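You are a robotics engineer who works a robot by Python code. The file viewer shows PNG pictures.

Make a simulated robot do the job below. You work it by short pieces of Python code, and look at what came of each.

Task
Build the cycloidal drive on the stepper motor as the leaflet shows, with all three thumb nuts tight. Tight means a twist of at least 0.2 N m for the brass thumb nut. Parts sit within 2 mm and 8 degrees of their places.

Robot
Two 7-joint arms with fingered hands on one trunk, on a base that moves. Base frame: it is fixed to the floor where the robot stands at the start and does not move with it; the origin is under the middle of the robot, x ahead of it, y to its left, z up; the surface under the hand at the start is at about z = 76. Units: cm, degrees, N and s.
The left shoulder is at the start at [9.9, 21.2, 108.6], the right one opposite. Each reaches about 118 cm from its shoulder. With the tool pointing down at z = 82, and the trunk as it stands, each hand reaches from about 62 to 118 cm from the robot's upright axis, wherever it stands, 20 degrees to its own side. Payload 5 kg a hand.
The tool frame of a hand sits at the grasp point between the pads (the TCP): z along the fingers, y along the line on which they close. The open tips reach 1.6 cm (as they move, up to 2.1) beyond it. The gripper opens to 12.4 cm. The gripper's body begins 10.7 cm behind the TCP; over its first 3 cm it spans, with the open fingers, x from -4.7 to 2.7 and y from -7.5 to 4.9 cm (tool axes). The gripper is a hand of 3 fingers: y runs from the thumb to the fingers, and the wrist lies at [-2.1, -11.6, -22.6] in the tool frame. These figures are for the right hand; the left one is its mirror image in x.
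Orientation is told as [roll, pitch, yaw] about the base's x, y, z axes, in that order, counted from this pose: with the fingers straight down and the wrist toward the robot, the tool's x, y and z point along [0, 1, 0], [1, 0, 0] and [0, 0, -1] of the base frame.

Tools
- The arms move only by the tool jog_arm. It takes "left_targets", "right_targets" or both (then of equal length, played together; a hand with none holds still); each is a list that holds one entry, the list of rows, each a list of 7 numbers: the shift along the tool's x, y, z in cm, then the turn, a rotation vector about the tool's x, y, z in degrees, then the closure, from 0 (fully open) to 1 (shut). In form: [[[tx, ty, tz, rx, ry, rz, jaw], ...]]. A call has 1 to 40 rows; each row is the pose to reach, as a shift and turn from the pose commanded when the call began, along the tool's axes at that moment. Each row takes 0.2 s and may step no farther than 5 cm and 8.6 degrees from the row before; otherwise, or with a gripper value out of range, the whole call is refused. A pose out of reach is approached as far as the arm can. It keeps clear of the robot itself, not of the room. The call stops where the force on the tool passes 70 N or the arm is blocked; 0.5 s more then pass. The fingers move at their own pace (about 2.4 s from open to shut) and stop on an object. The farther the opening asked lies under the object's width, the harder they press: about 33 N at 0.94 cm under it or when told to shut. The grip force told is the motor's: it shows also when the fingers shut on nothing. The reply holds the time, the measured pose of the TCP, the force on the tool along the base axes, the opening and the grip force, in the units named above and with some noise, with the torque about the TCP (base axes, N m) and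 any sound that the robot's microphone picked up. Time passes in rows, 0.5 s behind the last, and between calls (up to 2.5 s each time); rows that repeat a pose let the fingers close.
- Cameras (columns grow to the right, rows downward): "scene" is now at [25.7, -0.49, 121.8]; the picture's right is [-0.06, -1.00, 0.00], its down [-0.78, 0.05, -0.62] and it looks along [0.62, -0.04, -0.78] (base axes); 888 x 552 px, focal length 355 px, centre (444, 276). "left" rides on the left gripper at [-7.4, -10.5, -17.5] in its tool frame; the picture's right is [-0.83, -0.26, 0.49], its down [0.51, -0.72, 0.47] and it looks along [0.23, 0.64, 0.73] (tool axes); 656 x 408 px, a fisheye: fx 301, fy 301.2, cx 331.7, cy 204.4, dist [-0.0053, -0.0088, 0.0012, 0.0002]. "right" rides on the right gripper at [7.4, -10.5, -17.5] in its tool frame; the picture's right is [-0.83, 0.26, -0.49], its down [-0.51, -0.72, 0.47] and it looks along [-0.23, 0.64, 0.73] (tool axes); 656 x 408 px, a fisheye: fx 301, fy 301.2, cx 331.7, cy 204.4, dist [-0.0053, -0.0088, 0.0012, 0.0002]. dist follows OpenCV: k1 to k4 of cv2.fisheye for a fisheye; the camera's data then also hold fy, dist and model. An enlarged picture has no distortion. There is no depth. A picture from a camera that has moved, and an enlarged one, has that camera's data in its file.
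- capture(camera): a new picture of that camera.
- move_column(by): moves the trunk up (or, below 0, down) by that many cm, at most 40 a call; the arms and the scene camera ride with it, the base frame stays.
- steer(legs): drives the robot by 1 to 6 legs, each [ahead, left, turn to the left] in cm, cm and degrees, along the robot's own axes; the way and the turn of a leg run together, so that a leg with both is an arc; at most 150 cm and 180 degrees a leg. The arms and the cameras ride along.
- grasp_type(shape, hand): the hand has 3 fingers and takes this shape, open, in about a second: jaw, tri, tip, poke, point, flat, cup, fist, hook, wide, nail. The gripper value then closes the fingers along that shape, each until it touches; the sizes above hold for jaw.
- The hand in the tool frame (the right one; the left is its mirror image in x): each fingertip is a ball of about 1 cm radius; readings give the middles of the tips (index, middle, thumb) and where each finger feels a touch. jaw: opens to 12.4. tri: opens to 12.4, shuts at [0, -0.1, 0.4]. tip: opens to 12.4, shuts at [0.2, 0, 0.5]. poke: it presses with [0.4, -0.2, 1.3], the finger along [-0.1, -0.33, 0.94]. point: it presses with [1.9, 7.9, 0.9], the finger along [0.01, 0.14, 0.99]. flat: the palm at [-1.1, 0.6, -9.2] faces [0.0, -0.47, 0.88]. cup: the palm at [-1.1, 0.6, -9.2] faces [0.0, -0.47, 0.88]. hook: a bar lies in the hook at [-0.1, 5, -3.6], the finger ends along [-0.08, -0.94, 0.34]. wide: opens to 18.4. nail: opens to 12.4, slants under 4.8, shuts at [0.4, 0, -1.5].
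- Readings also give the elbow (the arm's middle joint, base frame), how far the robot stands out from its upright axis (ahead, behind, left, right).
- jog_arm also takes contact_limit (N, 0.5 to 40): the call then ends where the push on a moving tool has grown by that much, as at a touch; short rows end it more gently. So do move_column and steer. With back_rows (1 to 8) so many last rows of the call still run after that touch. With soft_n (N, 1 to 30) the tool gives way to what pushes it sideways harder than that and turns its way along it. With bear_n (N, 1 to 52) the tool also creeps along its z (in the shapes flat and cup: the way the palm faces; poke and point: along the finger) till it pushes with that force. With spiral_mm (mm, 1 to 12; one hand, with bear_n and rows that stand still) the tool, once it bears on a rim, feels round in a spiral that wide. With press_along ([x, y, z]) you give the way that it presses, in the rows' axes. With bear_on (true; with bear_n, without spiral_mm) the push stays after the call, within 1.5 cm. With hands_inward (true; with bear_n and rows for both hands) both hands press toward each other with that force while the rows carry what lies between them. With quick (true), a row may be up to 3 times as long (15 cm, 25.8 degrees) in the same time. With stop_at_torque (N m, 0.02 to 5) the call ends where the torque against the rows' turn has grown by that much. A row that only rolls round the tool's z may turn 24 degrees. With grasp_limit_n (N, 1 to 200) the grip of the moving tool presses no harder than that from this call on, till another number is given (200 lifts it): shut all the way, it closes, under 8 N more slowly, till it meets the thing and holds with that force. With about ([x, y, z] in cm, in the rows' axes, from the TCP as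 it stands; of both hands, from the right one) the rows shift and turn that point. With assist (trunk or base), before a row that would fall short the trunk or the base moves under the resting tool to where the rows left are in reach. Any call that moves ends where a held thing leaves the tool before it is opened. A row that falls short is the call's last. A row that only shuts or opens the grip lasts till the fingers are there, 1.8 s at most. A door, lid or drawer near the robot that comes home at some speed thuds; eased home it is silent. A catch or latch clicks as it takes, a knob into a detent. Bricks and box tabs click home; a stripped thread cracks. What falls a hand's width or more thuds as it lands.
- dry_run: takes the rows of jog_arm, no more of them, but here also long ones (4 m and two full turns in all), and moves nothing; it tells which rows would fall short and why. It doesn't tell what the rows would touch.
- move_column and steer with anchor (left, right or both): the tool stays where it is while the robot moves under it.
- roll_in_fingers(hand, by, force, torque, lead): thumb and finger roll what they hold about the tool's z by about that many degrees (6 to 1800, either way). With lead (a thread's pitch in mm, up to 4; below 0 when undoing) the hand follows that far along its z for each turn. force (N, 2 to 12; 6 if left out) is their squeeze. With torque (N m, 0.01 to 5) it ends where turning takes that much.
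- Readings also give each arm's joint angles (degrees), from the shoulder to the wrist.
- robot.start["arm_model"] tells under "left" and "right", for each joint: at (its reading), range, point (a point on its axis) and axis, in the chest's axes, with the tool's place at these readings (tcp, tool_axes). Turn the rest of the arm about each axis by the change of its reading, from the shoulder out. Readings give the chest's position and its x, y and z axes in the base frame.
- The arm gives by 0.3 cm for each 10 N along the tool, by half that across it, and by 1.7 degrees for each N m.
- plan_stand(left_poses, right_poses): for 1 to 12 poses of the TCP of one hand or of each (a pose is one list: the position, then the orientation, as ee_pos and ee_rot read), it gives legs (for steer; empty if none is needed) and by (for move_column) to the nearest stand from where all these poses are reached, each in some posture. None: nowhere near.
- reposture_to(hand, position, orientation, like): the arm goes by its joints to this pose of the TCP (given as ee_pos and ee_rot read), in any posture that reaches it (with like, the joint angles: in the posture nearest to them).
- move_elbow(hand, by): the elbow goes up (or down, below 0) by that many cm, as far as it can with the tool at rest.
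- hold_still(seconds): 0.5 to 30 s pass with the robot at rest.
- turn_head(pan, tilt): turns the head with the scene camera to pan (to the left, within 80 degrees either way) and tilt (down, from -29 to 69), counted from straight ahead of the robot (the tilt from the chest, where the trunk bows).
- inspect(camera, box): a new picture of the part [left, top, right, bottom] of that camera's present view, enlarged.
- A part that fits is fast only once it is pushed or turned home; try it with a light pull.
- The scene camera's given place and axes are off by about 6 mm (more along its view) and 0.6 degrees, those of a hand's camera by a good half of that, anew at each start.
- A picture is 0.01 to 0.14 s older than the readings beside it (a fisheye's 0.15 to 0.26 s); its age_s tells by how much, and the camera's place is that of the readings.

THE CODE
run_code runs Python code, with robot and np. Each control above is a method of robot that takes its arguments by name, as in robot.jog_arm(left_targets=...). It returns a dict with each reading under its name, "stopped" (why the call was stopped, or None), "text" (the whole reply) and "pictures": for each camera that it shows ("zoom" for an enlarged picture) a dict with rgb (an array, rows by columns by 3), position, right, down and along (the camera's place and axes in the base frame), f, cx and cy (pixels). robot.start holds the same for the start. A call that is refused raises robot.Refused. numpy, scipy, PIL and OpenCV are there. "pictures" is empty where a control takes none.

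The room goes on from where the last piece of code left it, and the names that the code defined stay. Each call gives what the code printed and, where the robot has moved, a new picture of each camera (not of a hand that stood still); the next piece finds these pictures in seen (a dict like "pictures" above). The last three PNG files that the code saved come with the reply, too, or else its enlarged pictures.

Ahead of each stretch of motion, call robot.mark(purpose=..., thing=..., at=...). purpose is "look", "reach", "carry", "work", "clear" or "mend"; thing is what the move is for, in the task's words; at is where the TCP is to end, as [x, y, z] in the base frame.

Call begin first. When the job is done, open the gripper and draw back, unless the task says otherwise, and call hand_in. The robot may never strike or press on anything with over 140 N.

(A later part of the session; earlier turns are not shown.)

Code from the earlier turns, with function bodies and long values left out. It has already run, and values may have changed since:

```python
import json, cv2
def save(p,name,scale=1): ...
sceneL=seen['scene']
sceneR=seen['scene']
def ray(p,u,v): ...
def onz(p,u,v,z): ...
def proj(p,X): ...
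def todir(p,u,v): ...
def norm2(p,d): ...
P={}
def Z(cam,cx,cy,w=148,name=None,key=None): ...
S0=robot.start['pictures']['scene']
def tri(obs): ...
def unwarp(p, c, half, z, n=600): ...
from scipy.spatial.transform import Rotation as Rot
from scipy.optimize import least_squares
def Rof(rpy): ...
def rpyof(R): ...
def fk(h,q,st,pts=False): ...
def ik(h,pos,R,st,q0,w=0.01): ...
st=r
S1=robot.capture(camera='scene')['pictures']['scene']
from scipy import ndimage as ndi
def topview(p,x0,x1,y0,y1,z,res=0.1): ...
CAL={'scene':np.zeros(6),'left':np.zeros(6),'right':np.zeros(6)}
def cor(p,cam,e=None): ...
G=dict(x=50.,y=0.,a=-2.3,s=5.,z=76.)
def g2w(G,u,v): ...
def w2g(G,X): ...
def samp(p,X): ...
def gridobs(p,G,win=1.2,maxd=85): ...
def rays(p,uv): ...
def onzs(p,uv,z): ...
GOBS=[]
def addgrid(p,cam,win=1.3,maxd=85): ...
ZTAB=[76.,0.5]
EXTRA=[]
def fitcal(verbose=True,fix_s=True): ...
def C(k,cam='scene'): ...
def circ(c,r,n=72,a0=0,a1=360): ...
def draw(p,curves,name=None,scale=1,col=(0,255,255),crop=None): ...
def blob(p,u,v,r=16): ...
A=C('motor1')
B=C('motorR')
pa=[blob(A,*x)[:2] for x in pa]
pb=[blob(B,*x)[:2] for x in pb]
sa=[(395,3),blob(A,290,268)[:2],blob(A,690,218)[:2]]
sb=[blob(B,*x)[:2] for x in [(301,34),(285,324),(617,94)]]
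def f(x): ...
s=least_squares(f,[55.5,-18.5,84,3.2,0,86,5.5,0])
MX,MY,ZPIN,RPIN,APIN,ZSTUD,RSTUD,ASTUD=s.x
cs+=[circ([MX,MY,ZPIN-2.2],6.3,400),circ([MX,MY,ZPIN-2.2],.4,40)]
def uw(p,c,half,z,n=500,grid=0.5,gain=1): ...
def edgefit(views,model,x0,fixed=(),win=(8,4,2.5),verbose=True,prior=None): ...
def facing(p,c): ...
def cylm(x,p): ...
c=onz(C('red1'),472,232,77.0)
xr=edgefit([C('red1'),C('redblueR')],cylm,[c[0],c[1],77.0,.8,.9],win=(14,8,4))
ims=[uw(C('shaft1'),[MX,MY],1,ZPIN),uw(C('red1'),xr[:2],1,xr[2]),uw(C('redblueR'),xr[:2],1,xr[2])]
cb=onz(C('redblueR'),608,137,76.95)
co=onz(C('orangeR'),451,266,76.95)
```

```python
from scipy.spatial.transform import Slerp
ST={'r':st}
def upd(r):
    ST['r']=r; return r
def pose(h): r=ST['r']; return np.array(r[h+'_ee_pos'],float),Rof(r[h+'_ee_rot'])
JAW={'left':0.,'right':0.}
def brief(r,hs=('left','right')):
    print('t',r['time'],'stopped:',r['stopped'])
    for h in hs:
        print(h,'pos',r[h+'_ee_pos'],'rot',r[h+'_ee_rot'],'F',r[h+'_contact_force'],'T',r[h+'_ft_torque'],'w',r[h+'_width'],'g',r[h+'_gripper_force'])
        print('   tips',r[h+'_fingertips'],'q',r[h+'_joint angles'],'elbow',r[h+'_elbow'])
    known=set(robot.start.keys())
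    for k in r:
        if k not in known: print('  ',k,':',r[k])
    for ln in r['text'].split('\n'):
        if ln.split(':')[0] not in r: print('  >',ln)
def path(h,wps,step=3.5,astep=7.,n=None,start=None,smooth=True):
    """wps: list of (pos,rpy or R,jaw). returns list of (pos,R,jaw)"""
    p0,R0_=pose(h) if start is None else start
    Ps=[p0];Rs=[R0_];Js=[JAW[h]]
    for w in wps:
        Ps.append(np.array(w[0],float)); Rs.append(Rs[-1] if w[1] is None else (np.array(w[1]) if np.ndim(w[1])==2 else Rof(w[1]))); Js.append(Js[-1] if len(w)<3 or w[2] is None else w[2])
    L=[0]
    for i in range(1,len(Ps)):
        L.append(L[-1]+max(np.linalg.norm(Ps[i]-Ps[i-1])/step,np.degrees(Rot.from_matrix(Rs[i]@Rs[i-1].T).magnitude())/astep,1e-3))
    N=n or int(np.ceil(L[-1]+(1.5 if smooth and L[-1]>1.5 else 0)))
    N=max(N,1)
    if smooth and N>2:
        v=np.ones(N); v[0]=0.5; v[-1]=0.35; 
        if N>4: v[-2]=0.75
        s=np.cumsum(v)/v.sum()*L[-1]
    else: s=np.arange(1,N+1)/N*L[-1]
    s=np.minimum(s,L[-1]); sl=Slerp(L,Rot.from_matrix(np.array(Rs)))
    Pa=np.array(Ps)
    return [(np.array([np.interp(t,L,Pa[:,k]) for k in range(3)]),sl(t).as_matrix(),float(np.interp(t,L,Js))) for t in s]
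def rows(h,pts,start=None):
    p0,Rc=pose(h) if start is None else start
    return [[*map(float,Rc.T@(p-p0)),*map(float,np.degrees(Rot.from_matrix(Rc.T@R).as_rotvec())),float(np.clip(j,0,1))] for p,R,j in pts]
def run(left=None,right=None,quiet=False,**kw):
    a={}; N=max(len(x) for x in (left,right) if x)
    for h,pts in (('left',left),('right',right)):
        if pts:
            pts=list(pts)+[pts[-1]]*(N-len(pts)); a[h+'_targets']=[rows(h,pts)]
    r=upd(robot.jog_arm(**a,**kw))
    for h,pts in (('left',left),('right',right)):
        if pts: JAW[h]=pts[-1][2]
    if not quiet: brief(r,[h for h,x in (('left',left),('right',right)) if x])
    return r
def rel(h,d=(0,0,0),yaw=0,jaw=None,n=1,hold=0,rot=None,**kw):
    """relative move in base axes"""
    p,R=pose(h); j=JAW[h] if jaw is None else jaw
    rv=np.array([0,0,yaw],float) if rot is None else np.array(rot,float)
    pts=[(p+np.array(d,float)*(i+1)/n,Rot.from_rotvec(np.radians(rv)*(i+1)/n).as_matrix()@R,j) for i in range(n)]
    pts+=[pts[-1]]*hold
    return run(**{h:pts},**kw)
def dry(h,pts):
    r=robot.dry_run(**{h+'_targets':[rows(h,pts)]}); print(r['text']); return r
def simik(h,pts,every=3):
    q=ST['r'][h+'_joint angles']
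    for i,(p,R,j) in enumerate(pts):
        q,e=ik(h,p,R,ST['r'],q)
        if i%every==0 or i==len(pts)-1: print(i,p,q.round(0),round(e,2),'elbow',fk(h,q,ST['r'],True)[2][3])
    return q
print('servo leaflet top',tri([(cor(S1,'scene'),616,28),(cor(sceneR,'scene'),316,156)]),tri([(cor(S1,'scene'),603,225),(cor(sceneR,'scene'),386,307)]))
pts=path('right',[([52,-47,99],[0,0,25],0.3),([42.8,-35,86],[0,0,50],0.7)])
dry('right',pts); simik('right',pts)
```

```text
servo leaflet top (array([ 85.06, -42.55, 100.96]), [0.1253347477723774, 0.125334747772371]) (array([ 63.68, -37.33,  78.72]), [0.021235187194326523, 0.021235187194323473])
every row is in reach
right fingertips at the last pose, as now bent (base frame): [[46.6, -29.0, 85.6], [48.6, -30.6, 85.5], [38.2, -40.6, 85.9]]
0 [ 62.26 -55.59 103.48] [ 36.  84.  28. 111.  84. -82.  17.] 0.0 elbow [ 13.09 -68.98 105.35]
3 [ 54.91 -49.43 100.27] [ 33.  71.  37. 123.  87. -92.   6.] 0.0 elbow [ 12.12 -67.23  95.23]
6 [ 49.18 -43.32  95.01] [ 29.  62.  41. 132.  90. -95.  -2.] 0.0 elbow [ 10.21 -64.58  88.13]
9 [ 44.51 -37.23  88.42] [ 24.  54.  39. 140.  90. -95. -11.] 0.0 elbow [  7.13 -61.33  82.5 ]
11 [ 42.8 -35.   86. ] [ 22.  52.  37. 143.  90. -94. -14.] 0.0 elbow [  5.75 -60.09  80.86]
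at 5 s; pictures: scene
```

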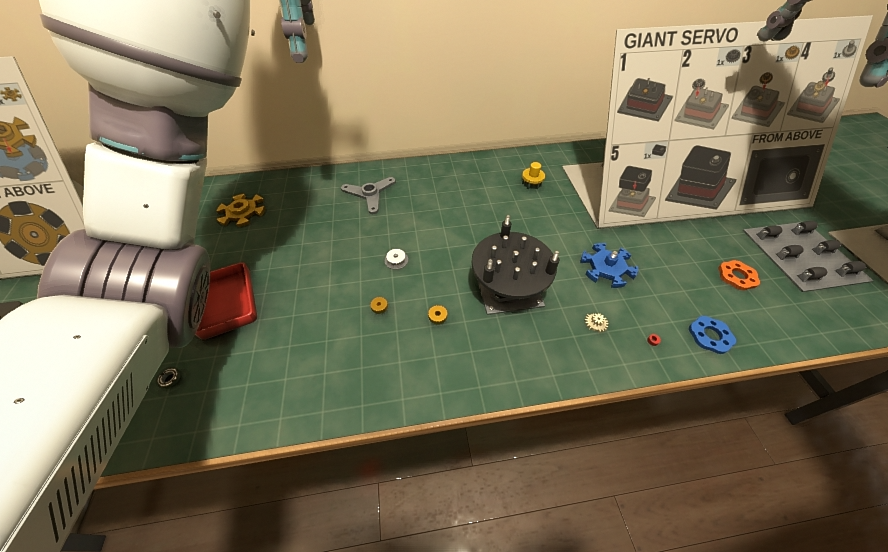

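```python
dry('right',path('right',[([52,-47,99],[0,0,25],0.3),([42.8,-35,86],[0,0,55],0.7),([42.8,-35,75.5],None,0.8)]))
robot.mark(purpose='reach',thing='red cam',at=[42.8,-35,76.5])
r=upd(robot.grasp_type(shape='nail',hand='right')); brief(r,['right'])
r=run(right=path('right',[([52,-47,98],[0,0,27],0.4),([42.8,-35,85],[0,0,55],0.79),([42.8,-35,81],None,0.79)]))
def ZX(cam,X,w,name=None,key=None):
    full=robot.capture(camera=cam)['pictures'][cam]
    uv=proj(cor(full,cam),X)[0]
    p=Z(cam,uv[0],uv[1],w,name,key); return cor(p,cam)
p=ZX('scene',[42.8,-35,81],200,'a.png','h1')
p=ZX('right',[42.8,-35,79],150,'b.png','h1r')
```

```text
every row is in reach
right fingertips at the last pose, as now bent (base frame): [[46.1, -28.7, 75.1], [48.2, -30.1, 75.0], [38.7, -41.0, 75.4]]
t 6.1 stopped: None
right pos [63.48, -56.62, 104.02] rot [0.1, 0.0, -0.1] F [0.0, 0.5, 0.2] T [-0.04, 0.05, 0.02] w 11.62 g 0.0
   tips [[0.11, 7.07, 0.26], [-1.29, -0.38, -5.1], [0.02, -7.27, 0.16]] q [35.4, 87.3, 26.0, 109.3, 84.0, -79.6, 18.4] elbow [13.26, -69.16, 108.0]
t 9.3 stopped: None
right pos [42.71, -35.1, 81.16] rot [0.1, 0.0, 54.9] F [-0.3, 0.0, -0.2] T [0.0, 0.0, -0.02] w 2.71 g 0.2
   tips [[0.43, 2.08, -1.44], [-1.28, -0.4, -5.84], [0.37, -2.36, -1.81]] q [18.9, 47.3, 34.4, 141.0, 86.8, -93.7, -23.9] elbow [3.16, -57.67, 77.91]
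   right joints allow a turn about the tool's z of : [10.0, -190.0]
at 9 s; pictures: scene, right, a.png, b.png
```

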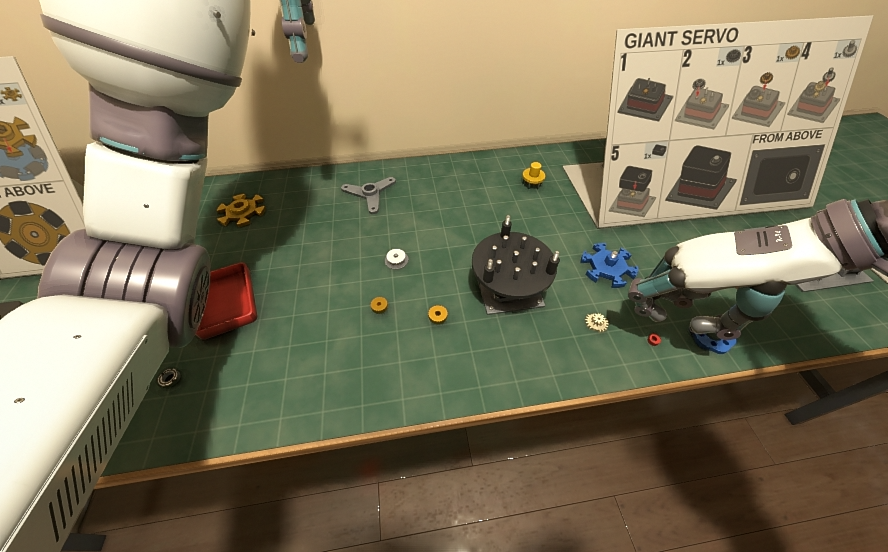

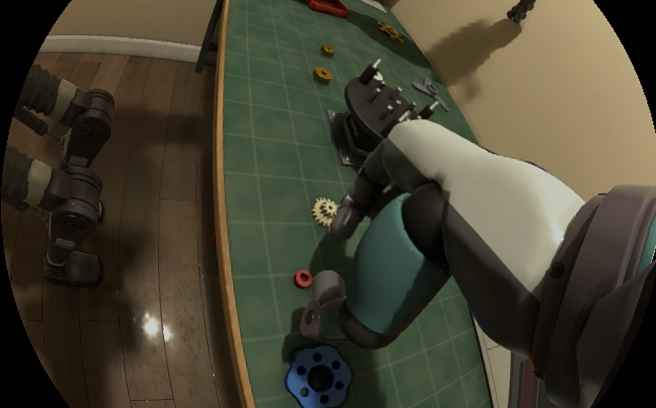

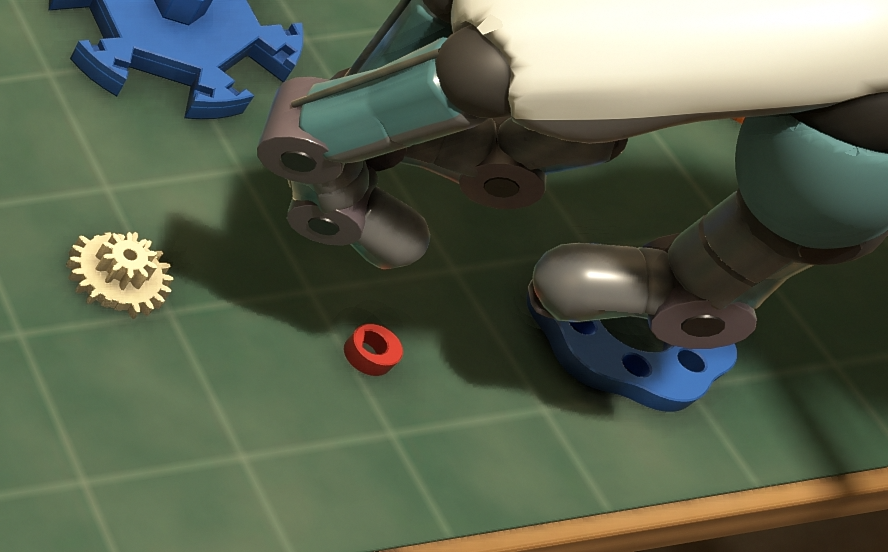

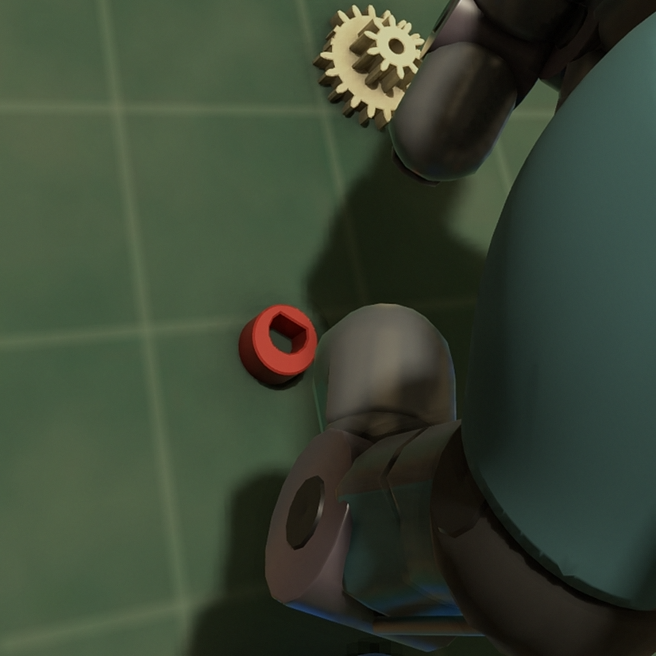

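```python
def T2W(h,X,r=None):
    r=r or ST['r']; return np.array(r[h+'_ee_pos'])+np.array(X,float)@Rof(r[h+'_ee_rot']).T
def W2T(h,X,r=None):
    r=r or ST['r']; return (np.array(X,float)-np.array(r[h+'_ee_pos']))@Rof(r[h+'_ee_rot'])
def sph(p,c,r,n=80):
    d=np.array(c)-p['position']; d/=np.linalg.norm(d); a=np.cross(d,[0.1,0.2,1]); a/=np.linalg.norm(a); b=np.cross(d,a); t=np.linspace(0,2*np.pi,n)
    return c+r*(np.cos(t)[:,None]*a+np.sin(t)[:,None]*b)
fr=robot.capture(camera='right')['pictures']['right']; print(addgrid(fr,'right',maxd=50)); fitcal()
tips=T2W('right',ST['r']['right_fingertips']); print(tips)
a=ZX('scene',(tips[0]+tips[2])/2+[0,-1,0],130,None,'h1'); b=ZX('right',(tips[0]+tips[2])/2+[0,0,0],140,None,'h1r')
draw(a,[sph(a,tips[0],.9),sph(a,tips[2],.9),circ(xr[:3],.73)],'a.png',1.6)
draw(b,[sph(b,tips[0],.9),sph(b,tips[2],.9),circ(xr[:3],.73)],'b.png',1.6)
```

```text
38
{'x': 52.28, 'y': 0.149, 'a': -3.399, 's': 5.0, 'z': 76.094}
{'scene': array([-0.33,  0.13,  0.41,  0.3 , -0.05,  0.48]), 'left': array([ 0.01,  0.25,  0.43, -0.03, -0.03, -0.07]), 'right': array([ 0.49,  0.07, -0.34,  0.  ,  0.08,  0.13])}
[0.68, 0.72, 0.65, 0.64, 0.81, 0.8, 1.08]
sd [0.01 0.02 0.02 0.   0.04 0.02 0.04 0.03 0.02 0.02 0.02 0.05 0.08 0.05 0.09 0.06 0.05 0.03 0.04 0.04 0.03 0.04 0.02]
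[[ 43.56 -33.15  82.6 ]
 [ 43.54 -36.17  87.  ]
 [ 41.05 -36.82  82.97]]
at 9 s; pictures: a.png, b.png
```

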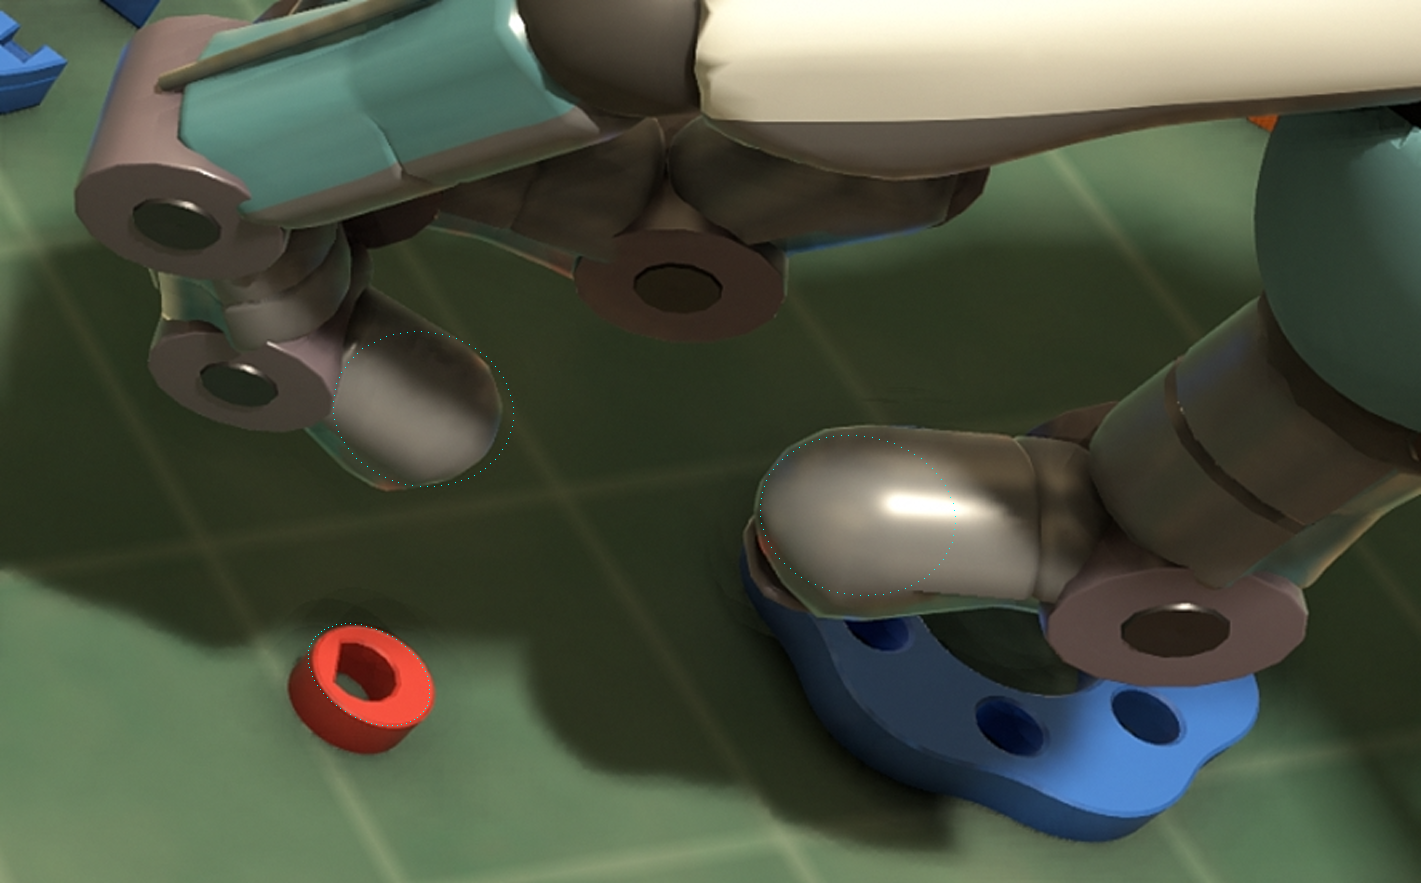

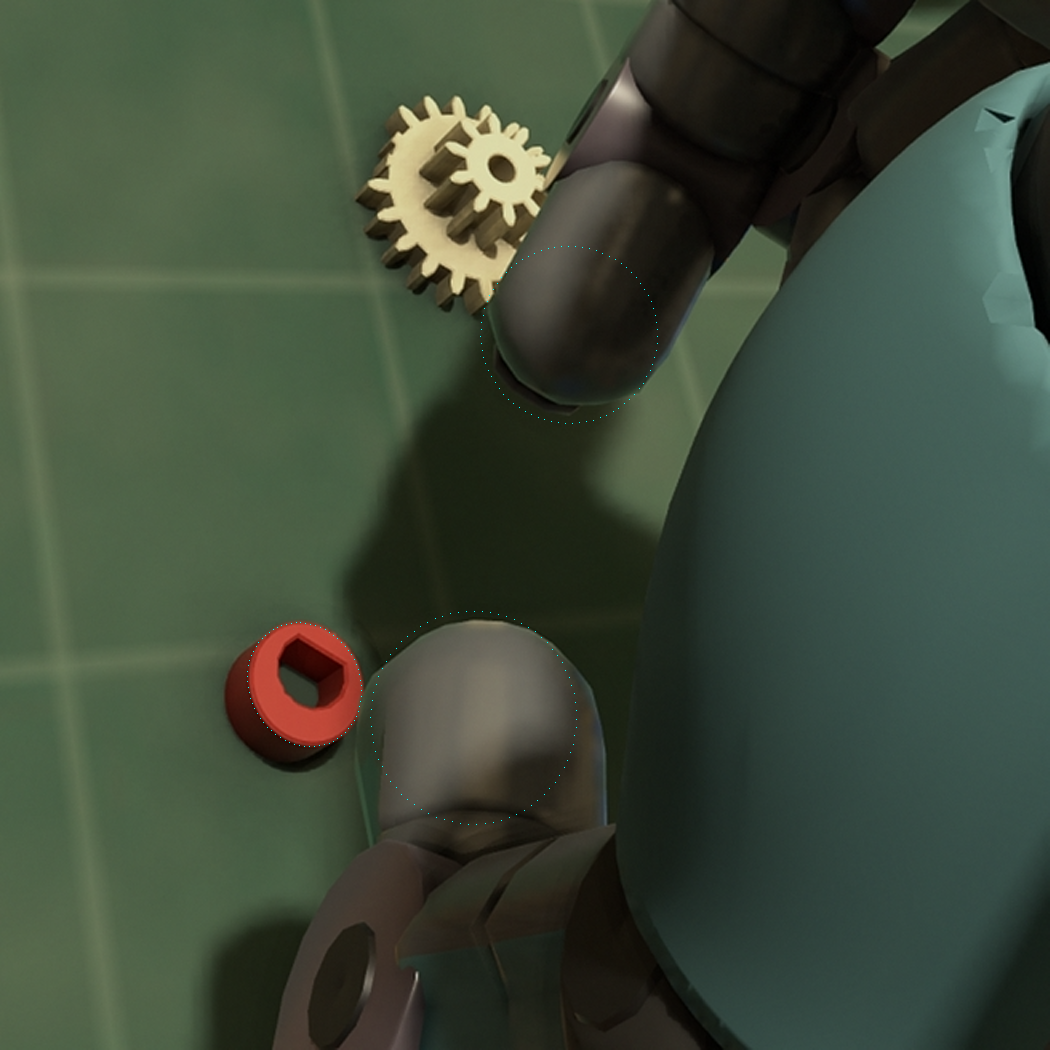

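```python
for n,ua,ub in (('thumb IP',(1175,630),(343,985)),('index DIP',(238,383),(587,111))):
    X,e=tri([(a,ua[0]/1.6,ua[1]/1.6),(b,ub[0]/1.6,ub[1]/1.6)]); print(n,W2T('right',X),e)
def onplane(p,u,v,P0,n):
    d=ray(p,u,v); o=p['position']; return o+d*((P0-o)@n)/(d@n)
def sideview(p,h,xoff,y0=-8,y1=8,z0=-9,z1=2,res=0.015,r=None,gain=1.3):
    ys=np.arange(y1,y0,-res); zs=np.arange(z0,z1,res)
    Zz,Y=np.meshgrid(zs,ys,indexing='ij'); X=T2W(h,np.stack([np.full(Y.size,xoff),Y.ravel(),Zz.ravel()],1),r)
    uv=(proj(p,X)-.5).reshape(*Y.shape,2).astype(np.float32)
    im=np.clip(cv2.remap(p['rgb'],uv[...,0],uv[...,1],cv2.INTER_CUBIC)*gain,0,255).astype(np.uint8)
    for k in range(int(y0),int(y1)+1):
        i=int((y1-k)/res); 
        if i<im.shape[1]: im[::5,i]=(0,255,255) if k else (255,0,255)
    for k in range(int(z0),int(z1)+1):
        i=int((k-z0)/res)
        if i<im.shape[0]: im[i,::5]=(0,255,255) if k else (255,0,255)
    return im
save(sideview(C('h1'),'right',1.4),'a.png')
p=ZX('scene',(tips[0]+tips[2])/2+[0,0,-.7],70,'b.png')
```

```text
thumb IP [ 1.07 -5.2  -2.42] [0.06312135977089757, 0.06312135977091303]
index DIP [ 1.27  4.29 -2.  ] [0.06169672938147602, 0.06169672938149087]
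at 9 s; pictures: a.png, b.png
```

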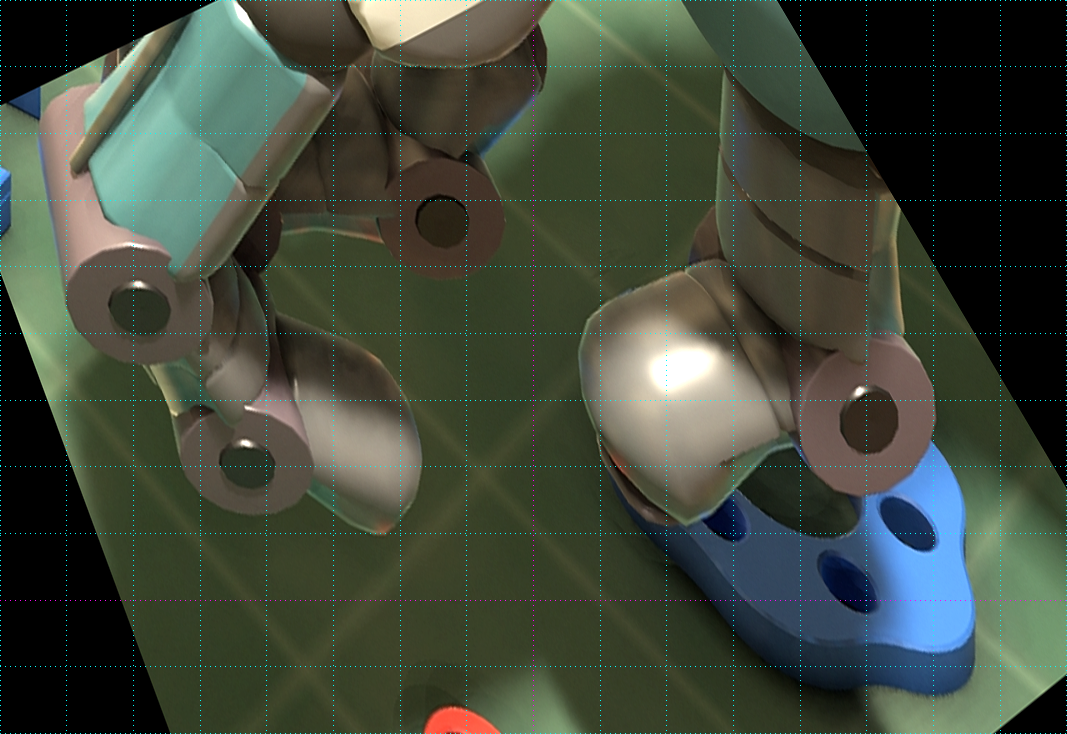

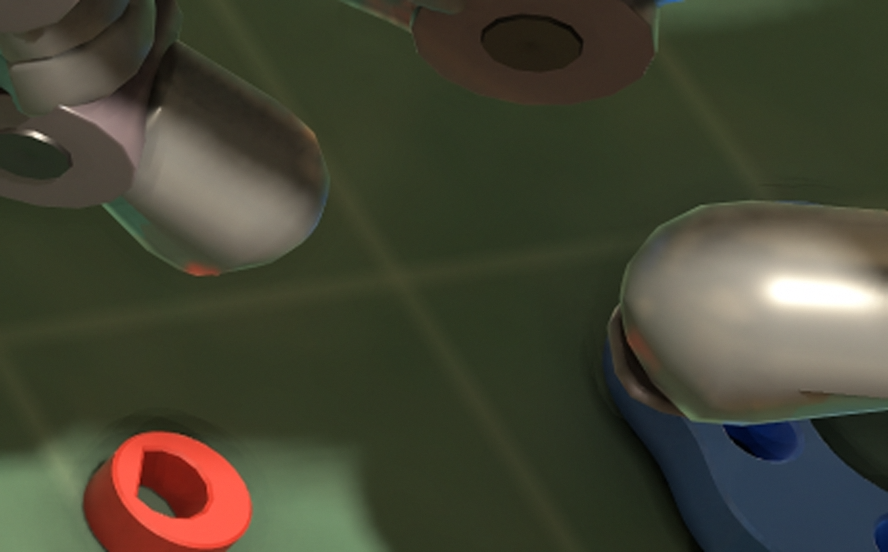

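```python
r=upd(robot.grasp_type(shape='tip',hand='right')); JAW['right']=0
p,R=pose('right')
pts=path('right',[([42.8,-35,80],[0,0,55],0.8)],n=3); pts=[(a,b,0.8) for a,b,c in pts]
r=run(right=pts+[pts[-1]]*6)
tips=T2W('right',ST['r']['right_fingertips']); print(tips)
a=ZX('scene',(tips[0]+tips[2])/2+[0,-1,1],140,None,'h2'); b=ZX('right',(tips[0]+tips[2])/2+[0,0,0],140,None,'h2r')
draw(a,[sph(a,tips[0],.9),sph(a,tips[2],.9),circ(xr[:3],.73)],'a.png',1.6)
draw(b,[sph(b,tips[0],.9),sph(b,tips[2],.9),circ(xr[:3],.73)],'b.png',1.6)
save(sideview(a,'right',1.0),'c.png')
```

```text
t 12.7 stopped: None
right pos [42.87, -35.05, 79.81] rot [0.1, 0.0, 54.9] F [0.0, 0.0, -0.1] T [0.02, 0.0, -0.02] w 2.58 g 0.1
   tips [[0.29, 1.7, 0.39], [-1.31, -0.4, -5.79], [0.07, -1.89, 0.25]] q [18.1, 46.6, 33.4, 140.8, 85.2, -92.8, -25.0] elbow [2.78, -57.32, 77.84]
   left_mean force : [0.04, 0.12, 0.19]
   right_mean force : [0.14, -0.17, -0.08]
   right joints allow a turn about the tool's z of : [10.0, -190.0]
[[ 43.61 -33.49  79.42]
 [ 43.72 -36.14  85.6 ]
 [ 41.73 -36.56  79.56]]
at 13 s; pictures: scene, right, a.png, b.png, c.png
```

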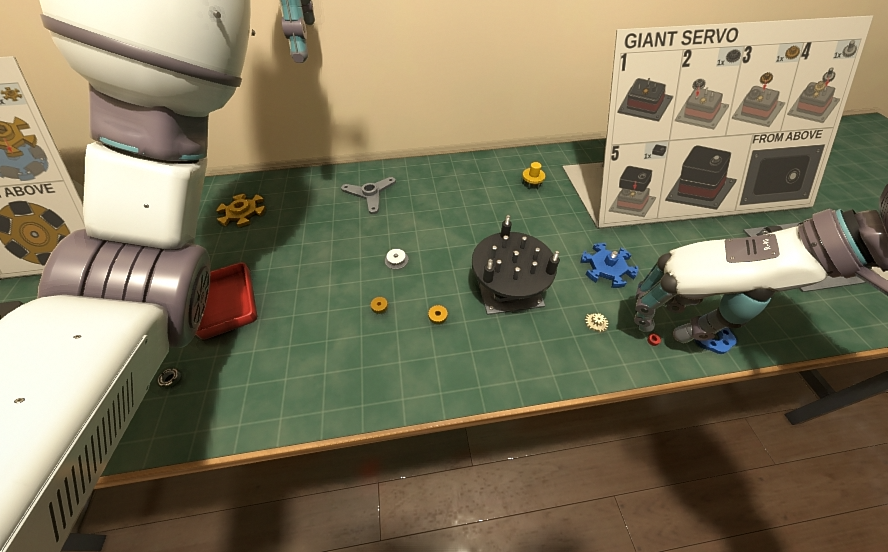

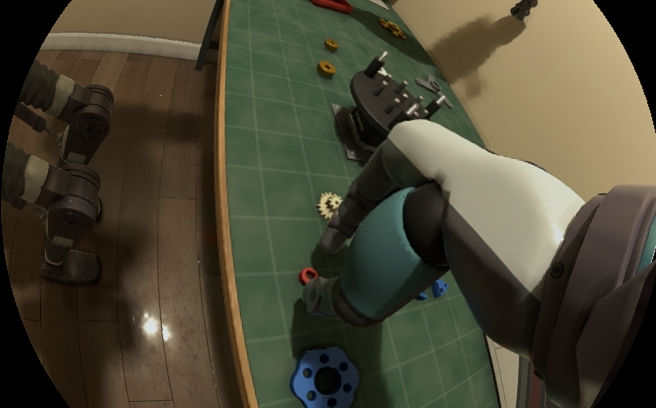

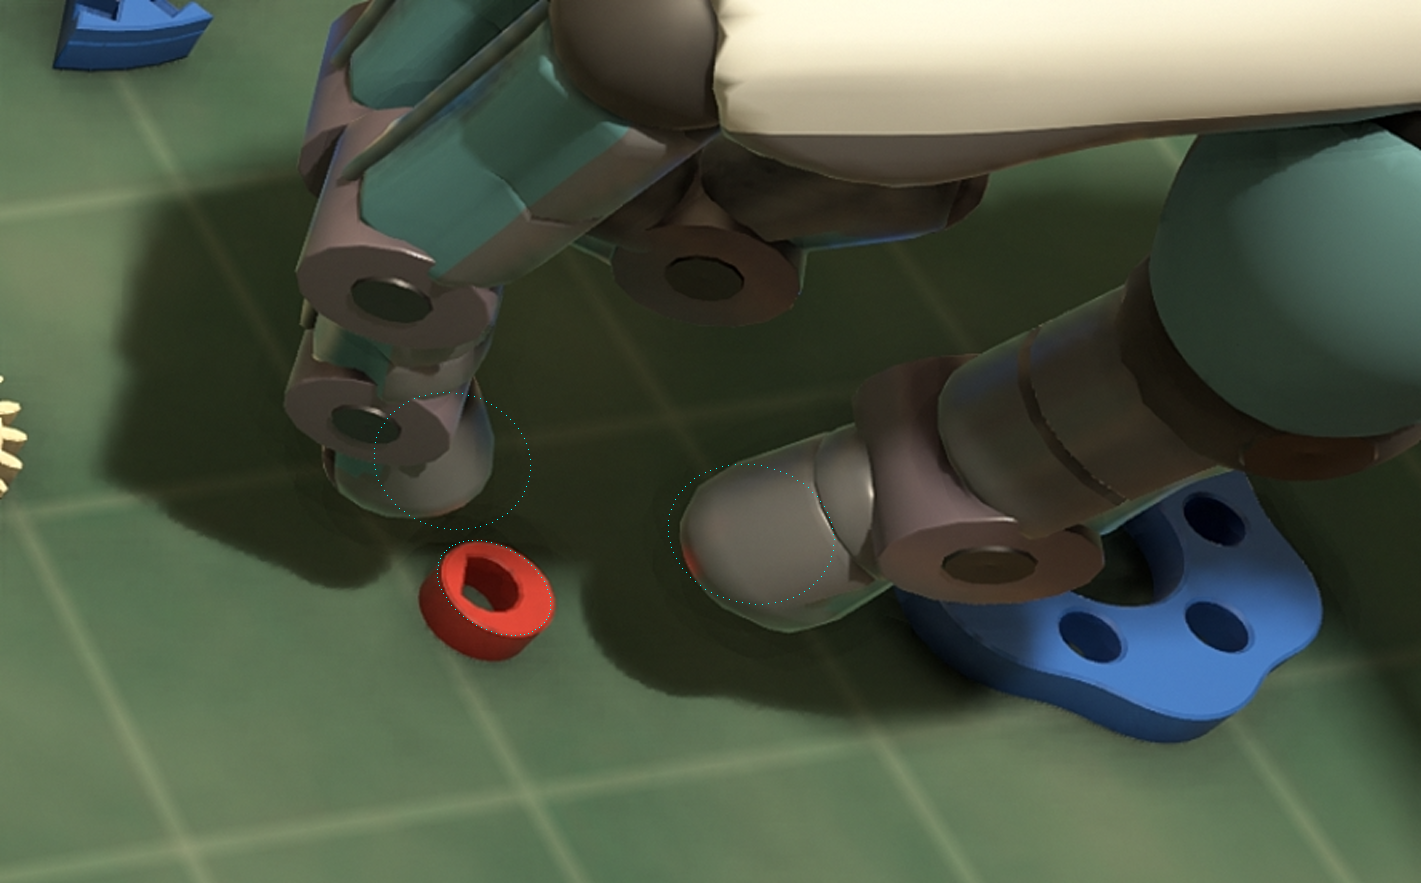

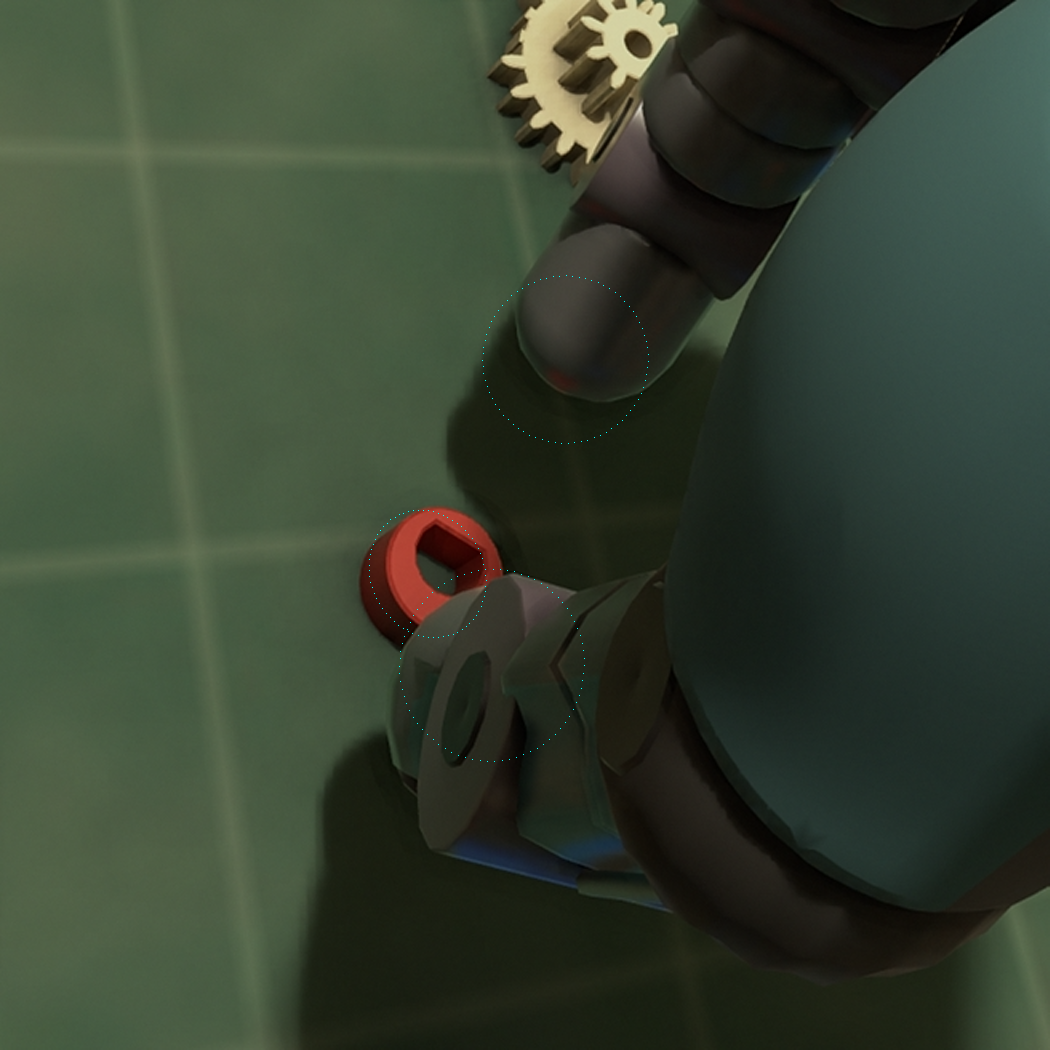

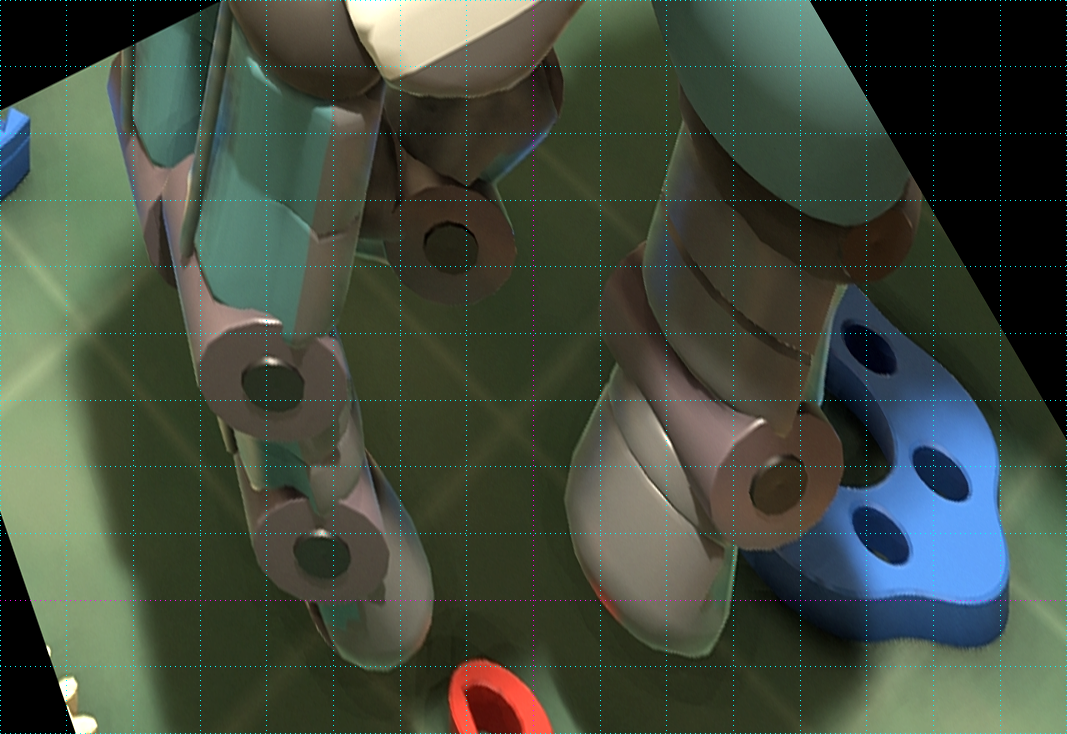

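```python
def shiftcam(p,d,rv=None,about=None):
    q=dict(p); R=np.eye(3) if rv is None else Rot.from_rotvec(np.radians(rv)).as_matrix()
    ab=p['position'] if about is None else about
    q['position']=ab+R@(p['position']-ab)+d
    for k in ('right','down','along'): q[k]=R@p[k]
    return q
def camfix(cam,about=None,maxd=55,verbose=True,sig=(.3,.4),zooms=True):
    full=robot.capture(camera=cam)['pictures'][cam]; ps=[cor(full,cam)]
    if zooms:
        if cam=='scene':
            for cx,cy in ((300,300),(600,300),(450,200)): ps.append(cor(Z(cam,cx,cy,330),cam))
        else:
            for cx,cy in ((200,120),(230,290),(330,200),(430,120),(430,290)): ps.append(cor(Z(cam,cx,cy,200),cam))
    if about is None: about=pose(cam)[0] if cam!='scene' else np.array([MX,MY,83.])
    O=[gridobs(p,G,0.9,maxd) for p in ps]
    def f(x):
        res=[]
        for p,o in zip(ps,O):
            if not len(o): continue
            q=shiftcam(p,x[:3],x[3:],about); X=onzs(q,o[:,:2],G['z']); uv=w2g(G,X); dist=np.linalg.norm(X-q['position'],axis=1)
            res.append((np.where(o[:,2]==0,uv[:,0],uv[:,1])-o[:,3]*5)/(dist*0.001))
        return np.r_[np.concatenate(res),x[:3]/sig[0],x[3:]/sig[1]]
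    s=least_squares(f,np.zeros(6),loss='soft_l1',f_scale=1.5)
    if verbose: print(cam,'fix',s.x.round(3),'n',len(s.fun)-6,'med',np.median(np.abs(s.fun)).round(2),'sd',np.sqrt(np.diag(np.linalg.inv(s.jac.T@s.jac))).round(3))
    return s.x,about
fx=camfix('right'); fs=camfix('scene',maxd=80)
print(ST['r']['chest position'],ST['r']['robot x, y, heading'],st['chest position'])
b2=shiftcam(b,fx[0][:3],fx[0][3:],fx[1]); a2=shiftcam(a,fs[0][:3],fs[0][3:],fs[1])
x1=edgefit([a2],cylm,xr,fixed=(2,3,4)); x2=edgefit([b2],lambda x,p:[circ(x[:3],x[3],40,-20,150)],xr,fixed=(2,3,4),win=(12,6,3))
```

```text
right fix [-0.13  0.05 -0.12 -0.09  0.08 -0.09] n 97 med 1.1 sd [0.01 0.01 0.02 0.03 0.07 0.03]
scene fix [ 0.01  0.01 -0.01 -0.    0.03  0.  ] n 458 med 0.8 sd [0.01 0.01 0.01 0.02 0.03 0.02]
[8.34, -0.05, 109.87] [-0.22, 0.17, -0.0] [8.34, -0.05, 109.86]
fit [ 42.8  -35.    76.77   0.73   0.76] n 85 med 0.32
fit [ 42.84 -34.94  76.77   0.73   0.76] n 39 med 0.2
at 13 s; pictures: 072_zoom.png, 073_zoom.png, 074_zoom.png
```

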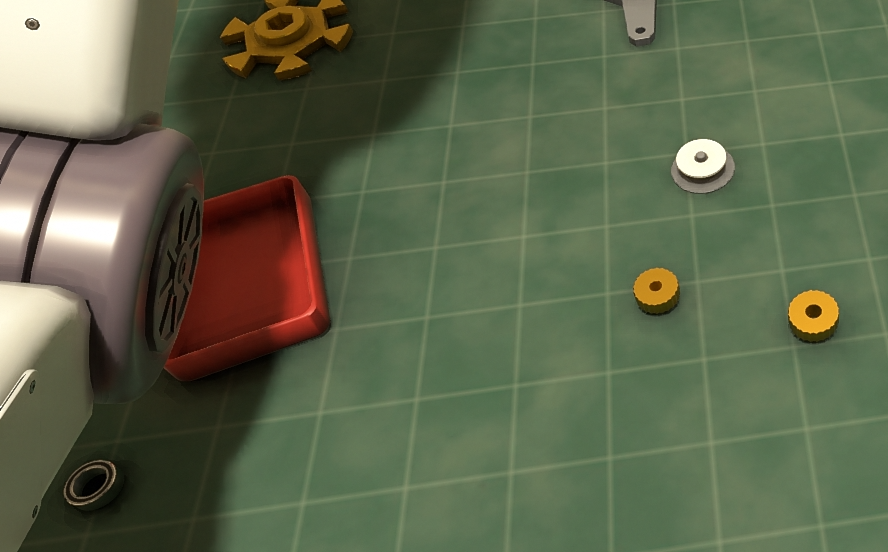

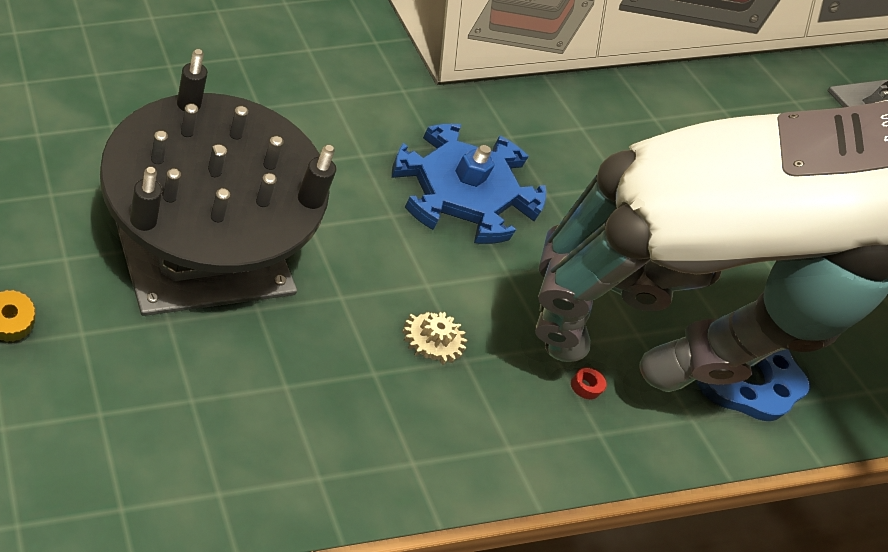

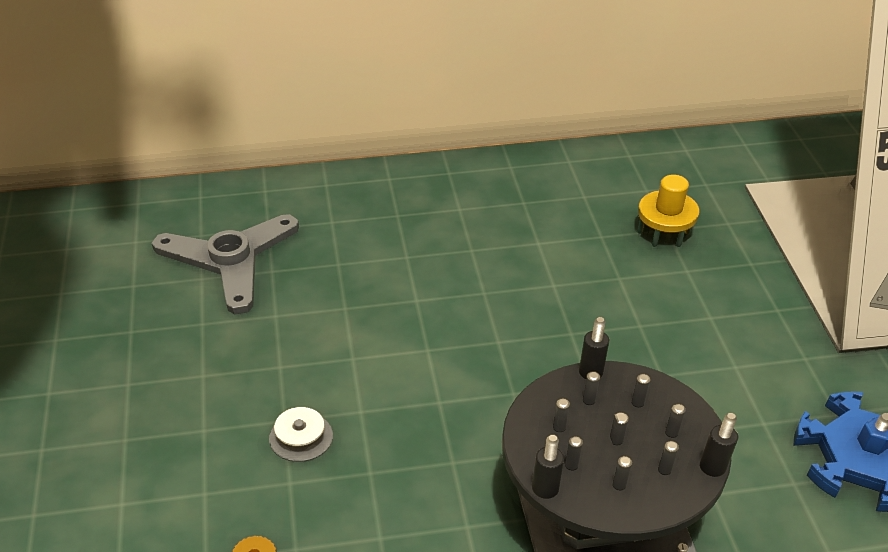

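```python
def blank(): save(np.zeros((8,8,3),np.uint8),'z.png')
p,R=pose('right'); d=np.array([0.16,-0.03,0])
pts=[(p+d+[0,0,-z],R,0.8) for z in (0.8,1.5,1.9,2.1,2.25,2.4,2.55,2.7)]
r=run(right=pts,contact_limit=2)
a=ZX('scene',[42.8,-35,77.3],90,'a.png'); b=ZX('right',[42.8,-35,77.3],110,'b.png')
fx=camfix('right')
```

```text
t 14.7 stopped: stopped in row 7 (right hand): the force on the tool changed by as much as was asked; the commanded pose now lies on the row's line, as far along as the tool got
right pos [42.94, -35.05, 77.72] rot [0.1, 0.0, 54.9] F [0.2, -0.1, 0.0] T [0.04, -0.02, 0.04] w 2.26 g 8.0
   tips [[0.34, 1.39, 0.28], [-1.37, -0.44, -6.09], [0.09, -1.4, 0.17]] q [16.4, 45.1, 32.2, 140.0, 82.8, -91.4, -27.5] elbow [1.67, -56.36, 77.22]
   right_touch : [[0.23, 0.83, 0.92], None, [0.13, -0.7, 0.9]]
   right joints allow a turn about the tool's z of : [10.0, -190.0]
   stopped in row 7 (right hand) : the force on the tool changed by as much as was asked; the commanded pose now lies on the row's line, as far along as the tool got
right fix [-0.18  0.03 -0.03 -0.16  0.13  0.  ] n 86 med 1.23 sd [0.01 0.02 0.02 0.03 0.07 0.03]
at 15 s; pictures: scene, right, a.png, b.png
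```

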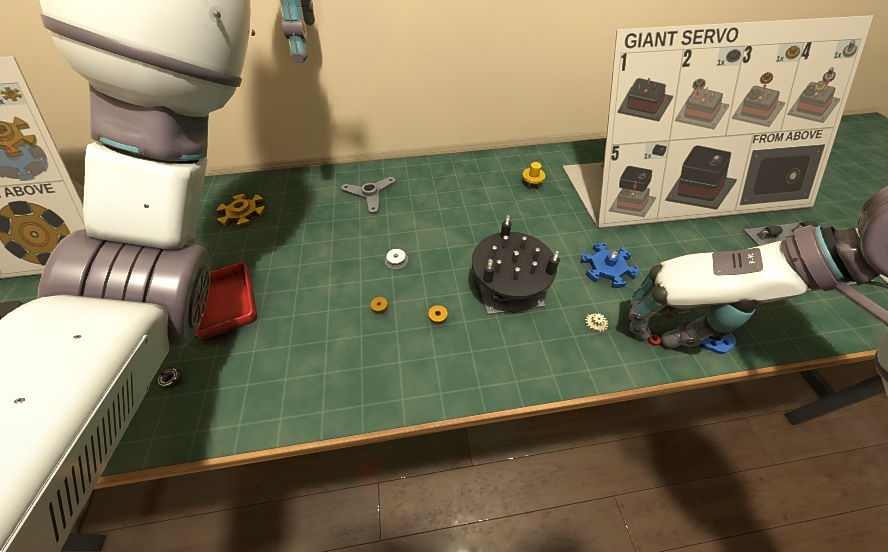

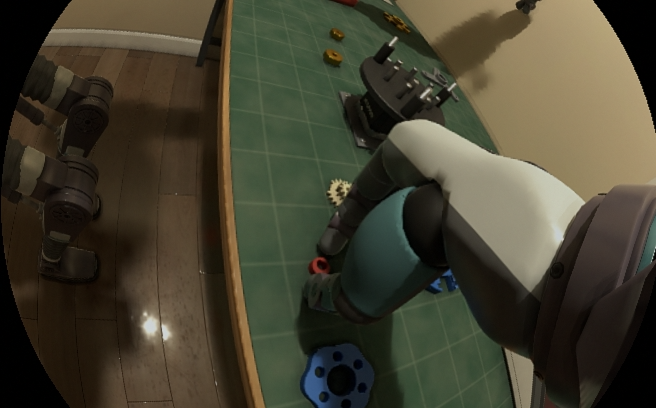

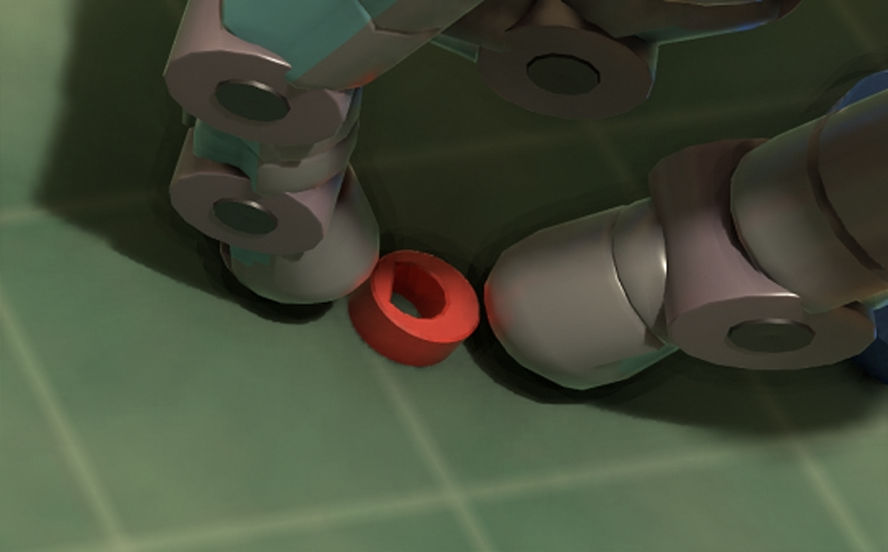

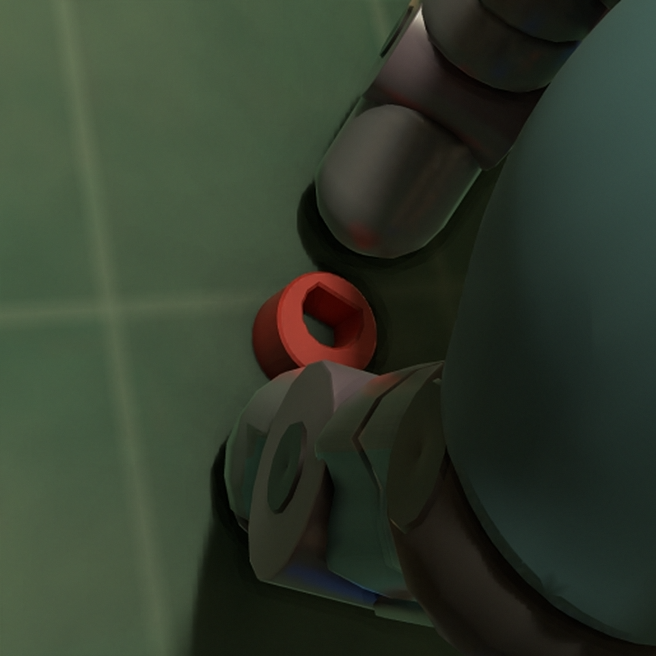

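```python
print(ST['r']['text'])
def fixed(p,fx): return shiftcam(p,fx[0][:3],fx[0][3:],fx[1])
tips=T2W('right',ST['r']['right_fingertips'])+fx[0][:3]
b2=fixed(b,fx)
tc=T2W('right',[[0.23,0.83,0.92],[0.13,-0.7,0.9]])+fx[0][:3]; print(tc,xr)
draw(a,[sph(a,tips[0],.87),sph(a,tips[2],1.),circ(xr[:3],.73),sph(a,tc[0],.03),sph(a,tc[1],.03)],'a.png',1.6)
draw(b2,[sph(b2,tips[0],.87),sph(b2,tips[2],1.),circ(xr[:3],.73),sph(b2,tc[0],.03),sph(b2,tc[1],.03)],'b.png',1.6)
```

```text
time: 14.7
left_ee_pos: [86.47, 6.05, 103.53]
left_ee_rot: [0.0, 0.0, -0.1]
left_contact_force: [-0.5, 0.1, 1.1]
left_ft_torque: [-0.01, 0.01, 0.02]
left_width: 12.36
left_gripper_force: 0.0
left_shape: jaw
left_fingertips: [[-0.87, 7.12, 0.42], [1.61, 7.26, 0.47], [0.03, -7.17, 0.27]]
left_joint angles: [100.5, 7.1, -23.6, 93.2, 18.4, -115.2, 26.5]
left_elbow: [54.06, 25.63, 91.14]
right_ee_pos: [42.94, -35.05, 77.72]
right_ee_rot: [0.1, 0.0, 54.9]
right_contact_force: [0.2, -0.1, 0.0]
right_ft_torque: [0.04, -0.02, 0.04]
right_width: 2.26
right_gripper_force: 8.0
right_shape: tip
right_fingertips: [[0.34, 1.39, 0.28], [-1.37, -0.44, -6.09], [0.09, -1.4, 0.17]]
right_touch: [[0.23, 0.83, 0.92], -, [0.13, -0.7, 0.9]]
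right_joint angles: [16.4, 45.1, 32.2, 140.0, 82.8, -91.4, -27.5]
right_elbow: [1.67, -56.36, 77.22]
right joints allow a turn about the tool's z of: [10.0, -190.0]
trunk travel left (down, up): [-27.5, 28.8]
robot x, y, heading: [-0.22, 0.17, -0.0]
stands out: [96.0, 29.7, 33.5, 65.6]
chest position: [8.34, -0.05, 109.87]
chest axes: [[0.8074, 0.0, -0.59], [0.0, 1.0, 0.0], [0.59, 0.0, 0.8074]]
head pan, tilt: [-12.0, 52.0]
stopped in row 7 (right hand): the force on the tool changed by as much as was asked; the commanded pose now lies on the row's line, as far along as the tool got
[[ 43.05 -34.2   76.77]
 [ 42.25 -35.51  76.79]] [ 42.82 -34.96  76.77   0.73   0.76]
at 15 s; pictures: a.png, b.png
```

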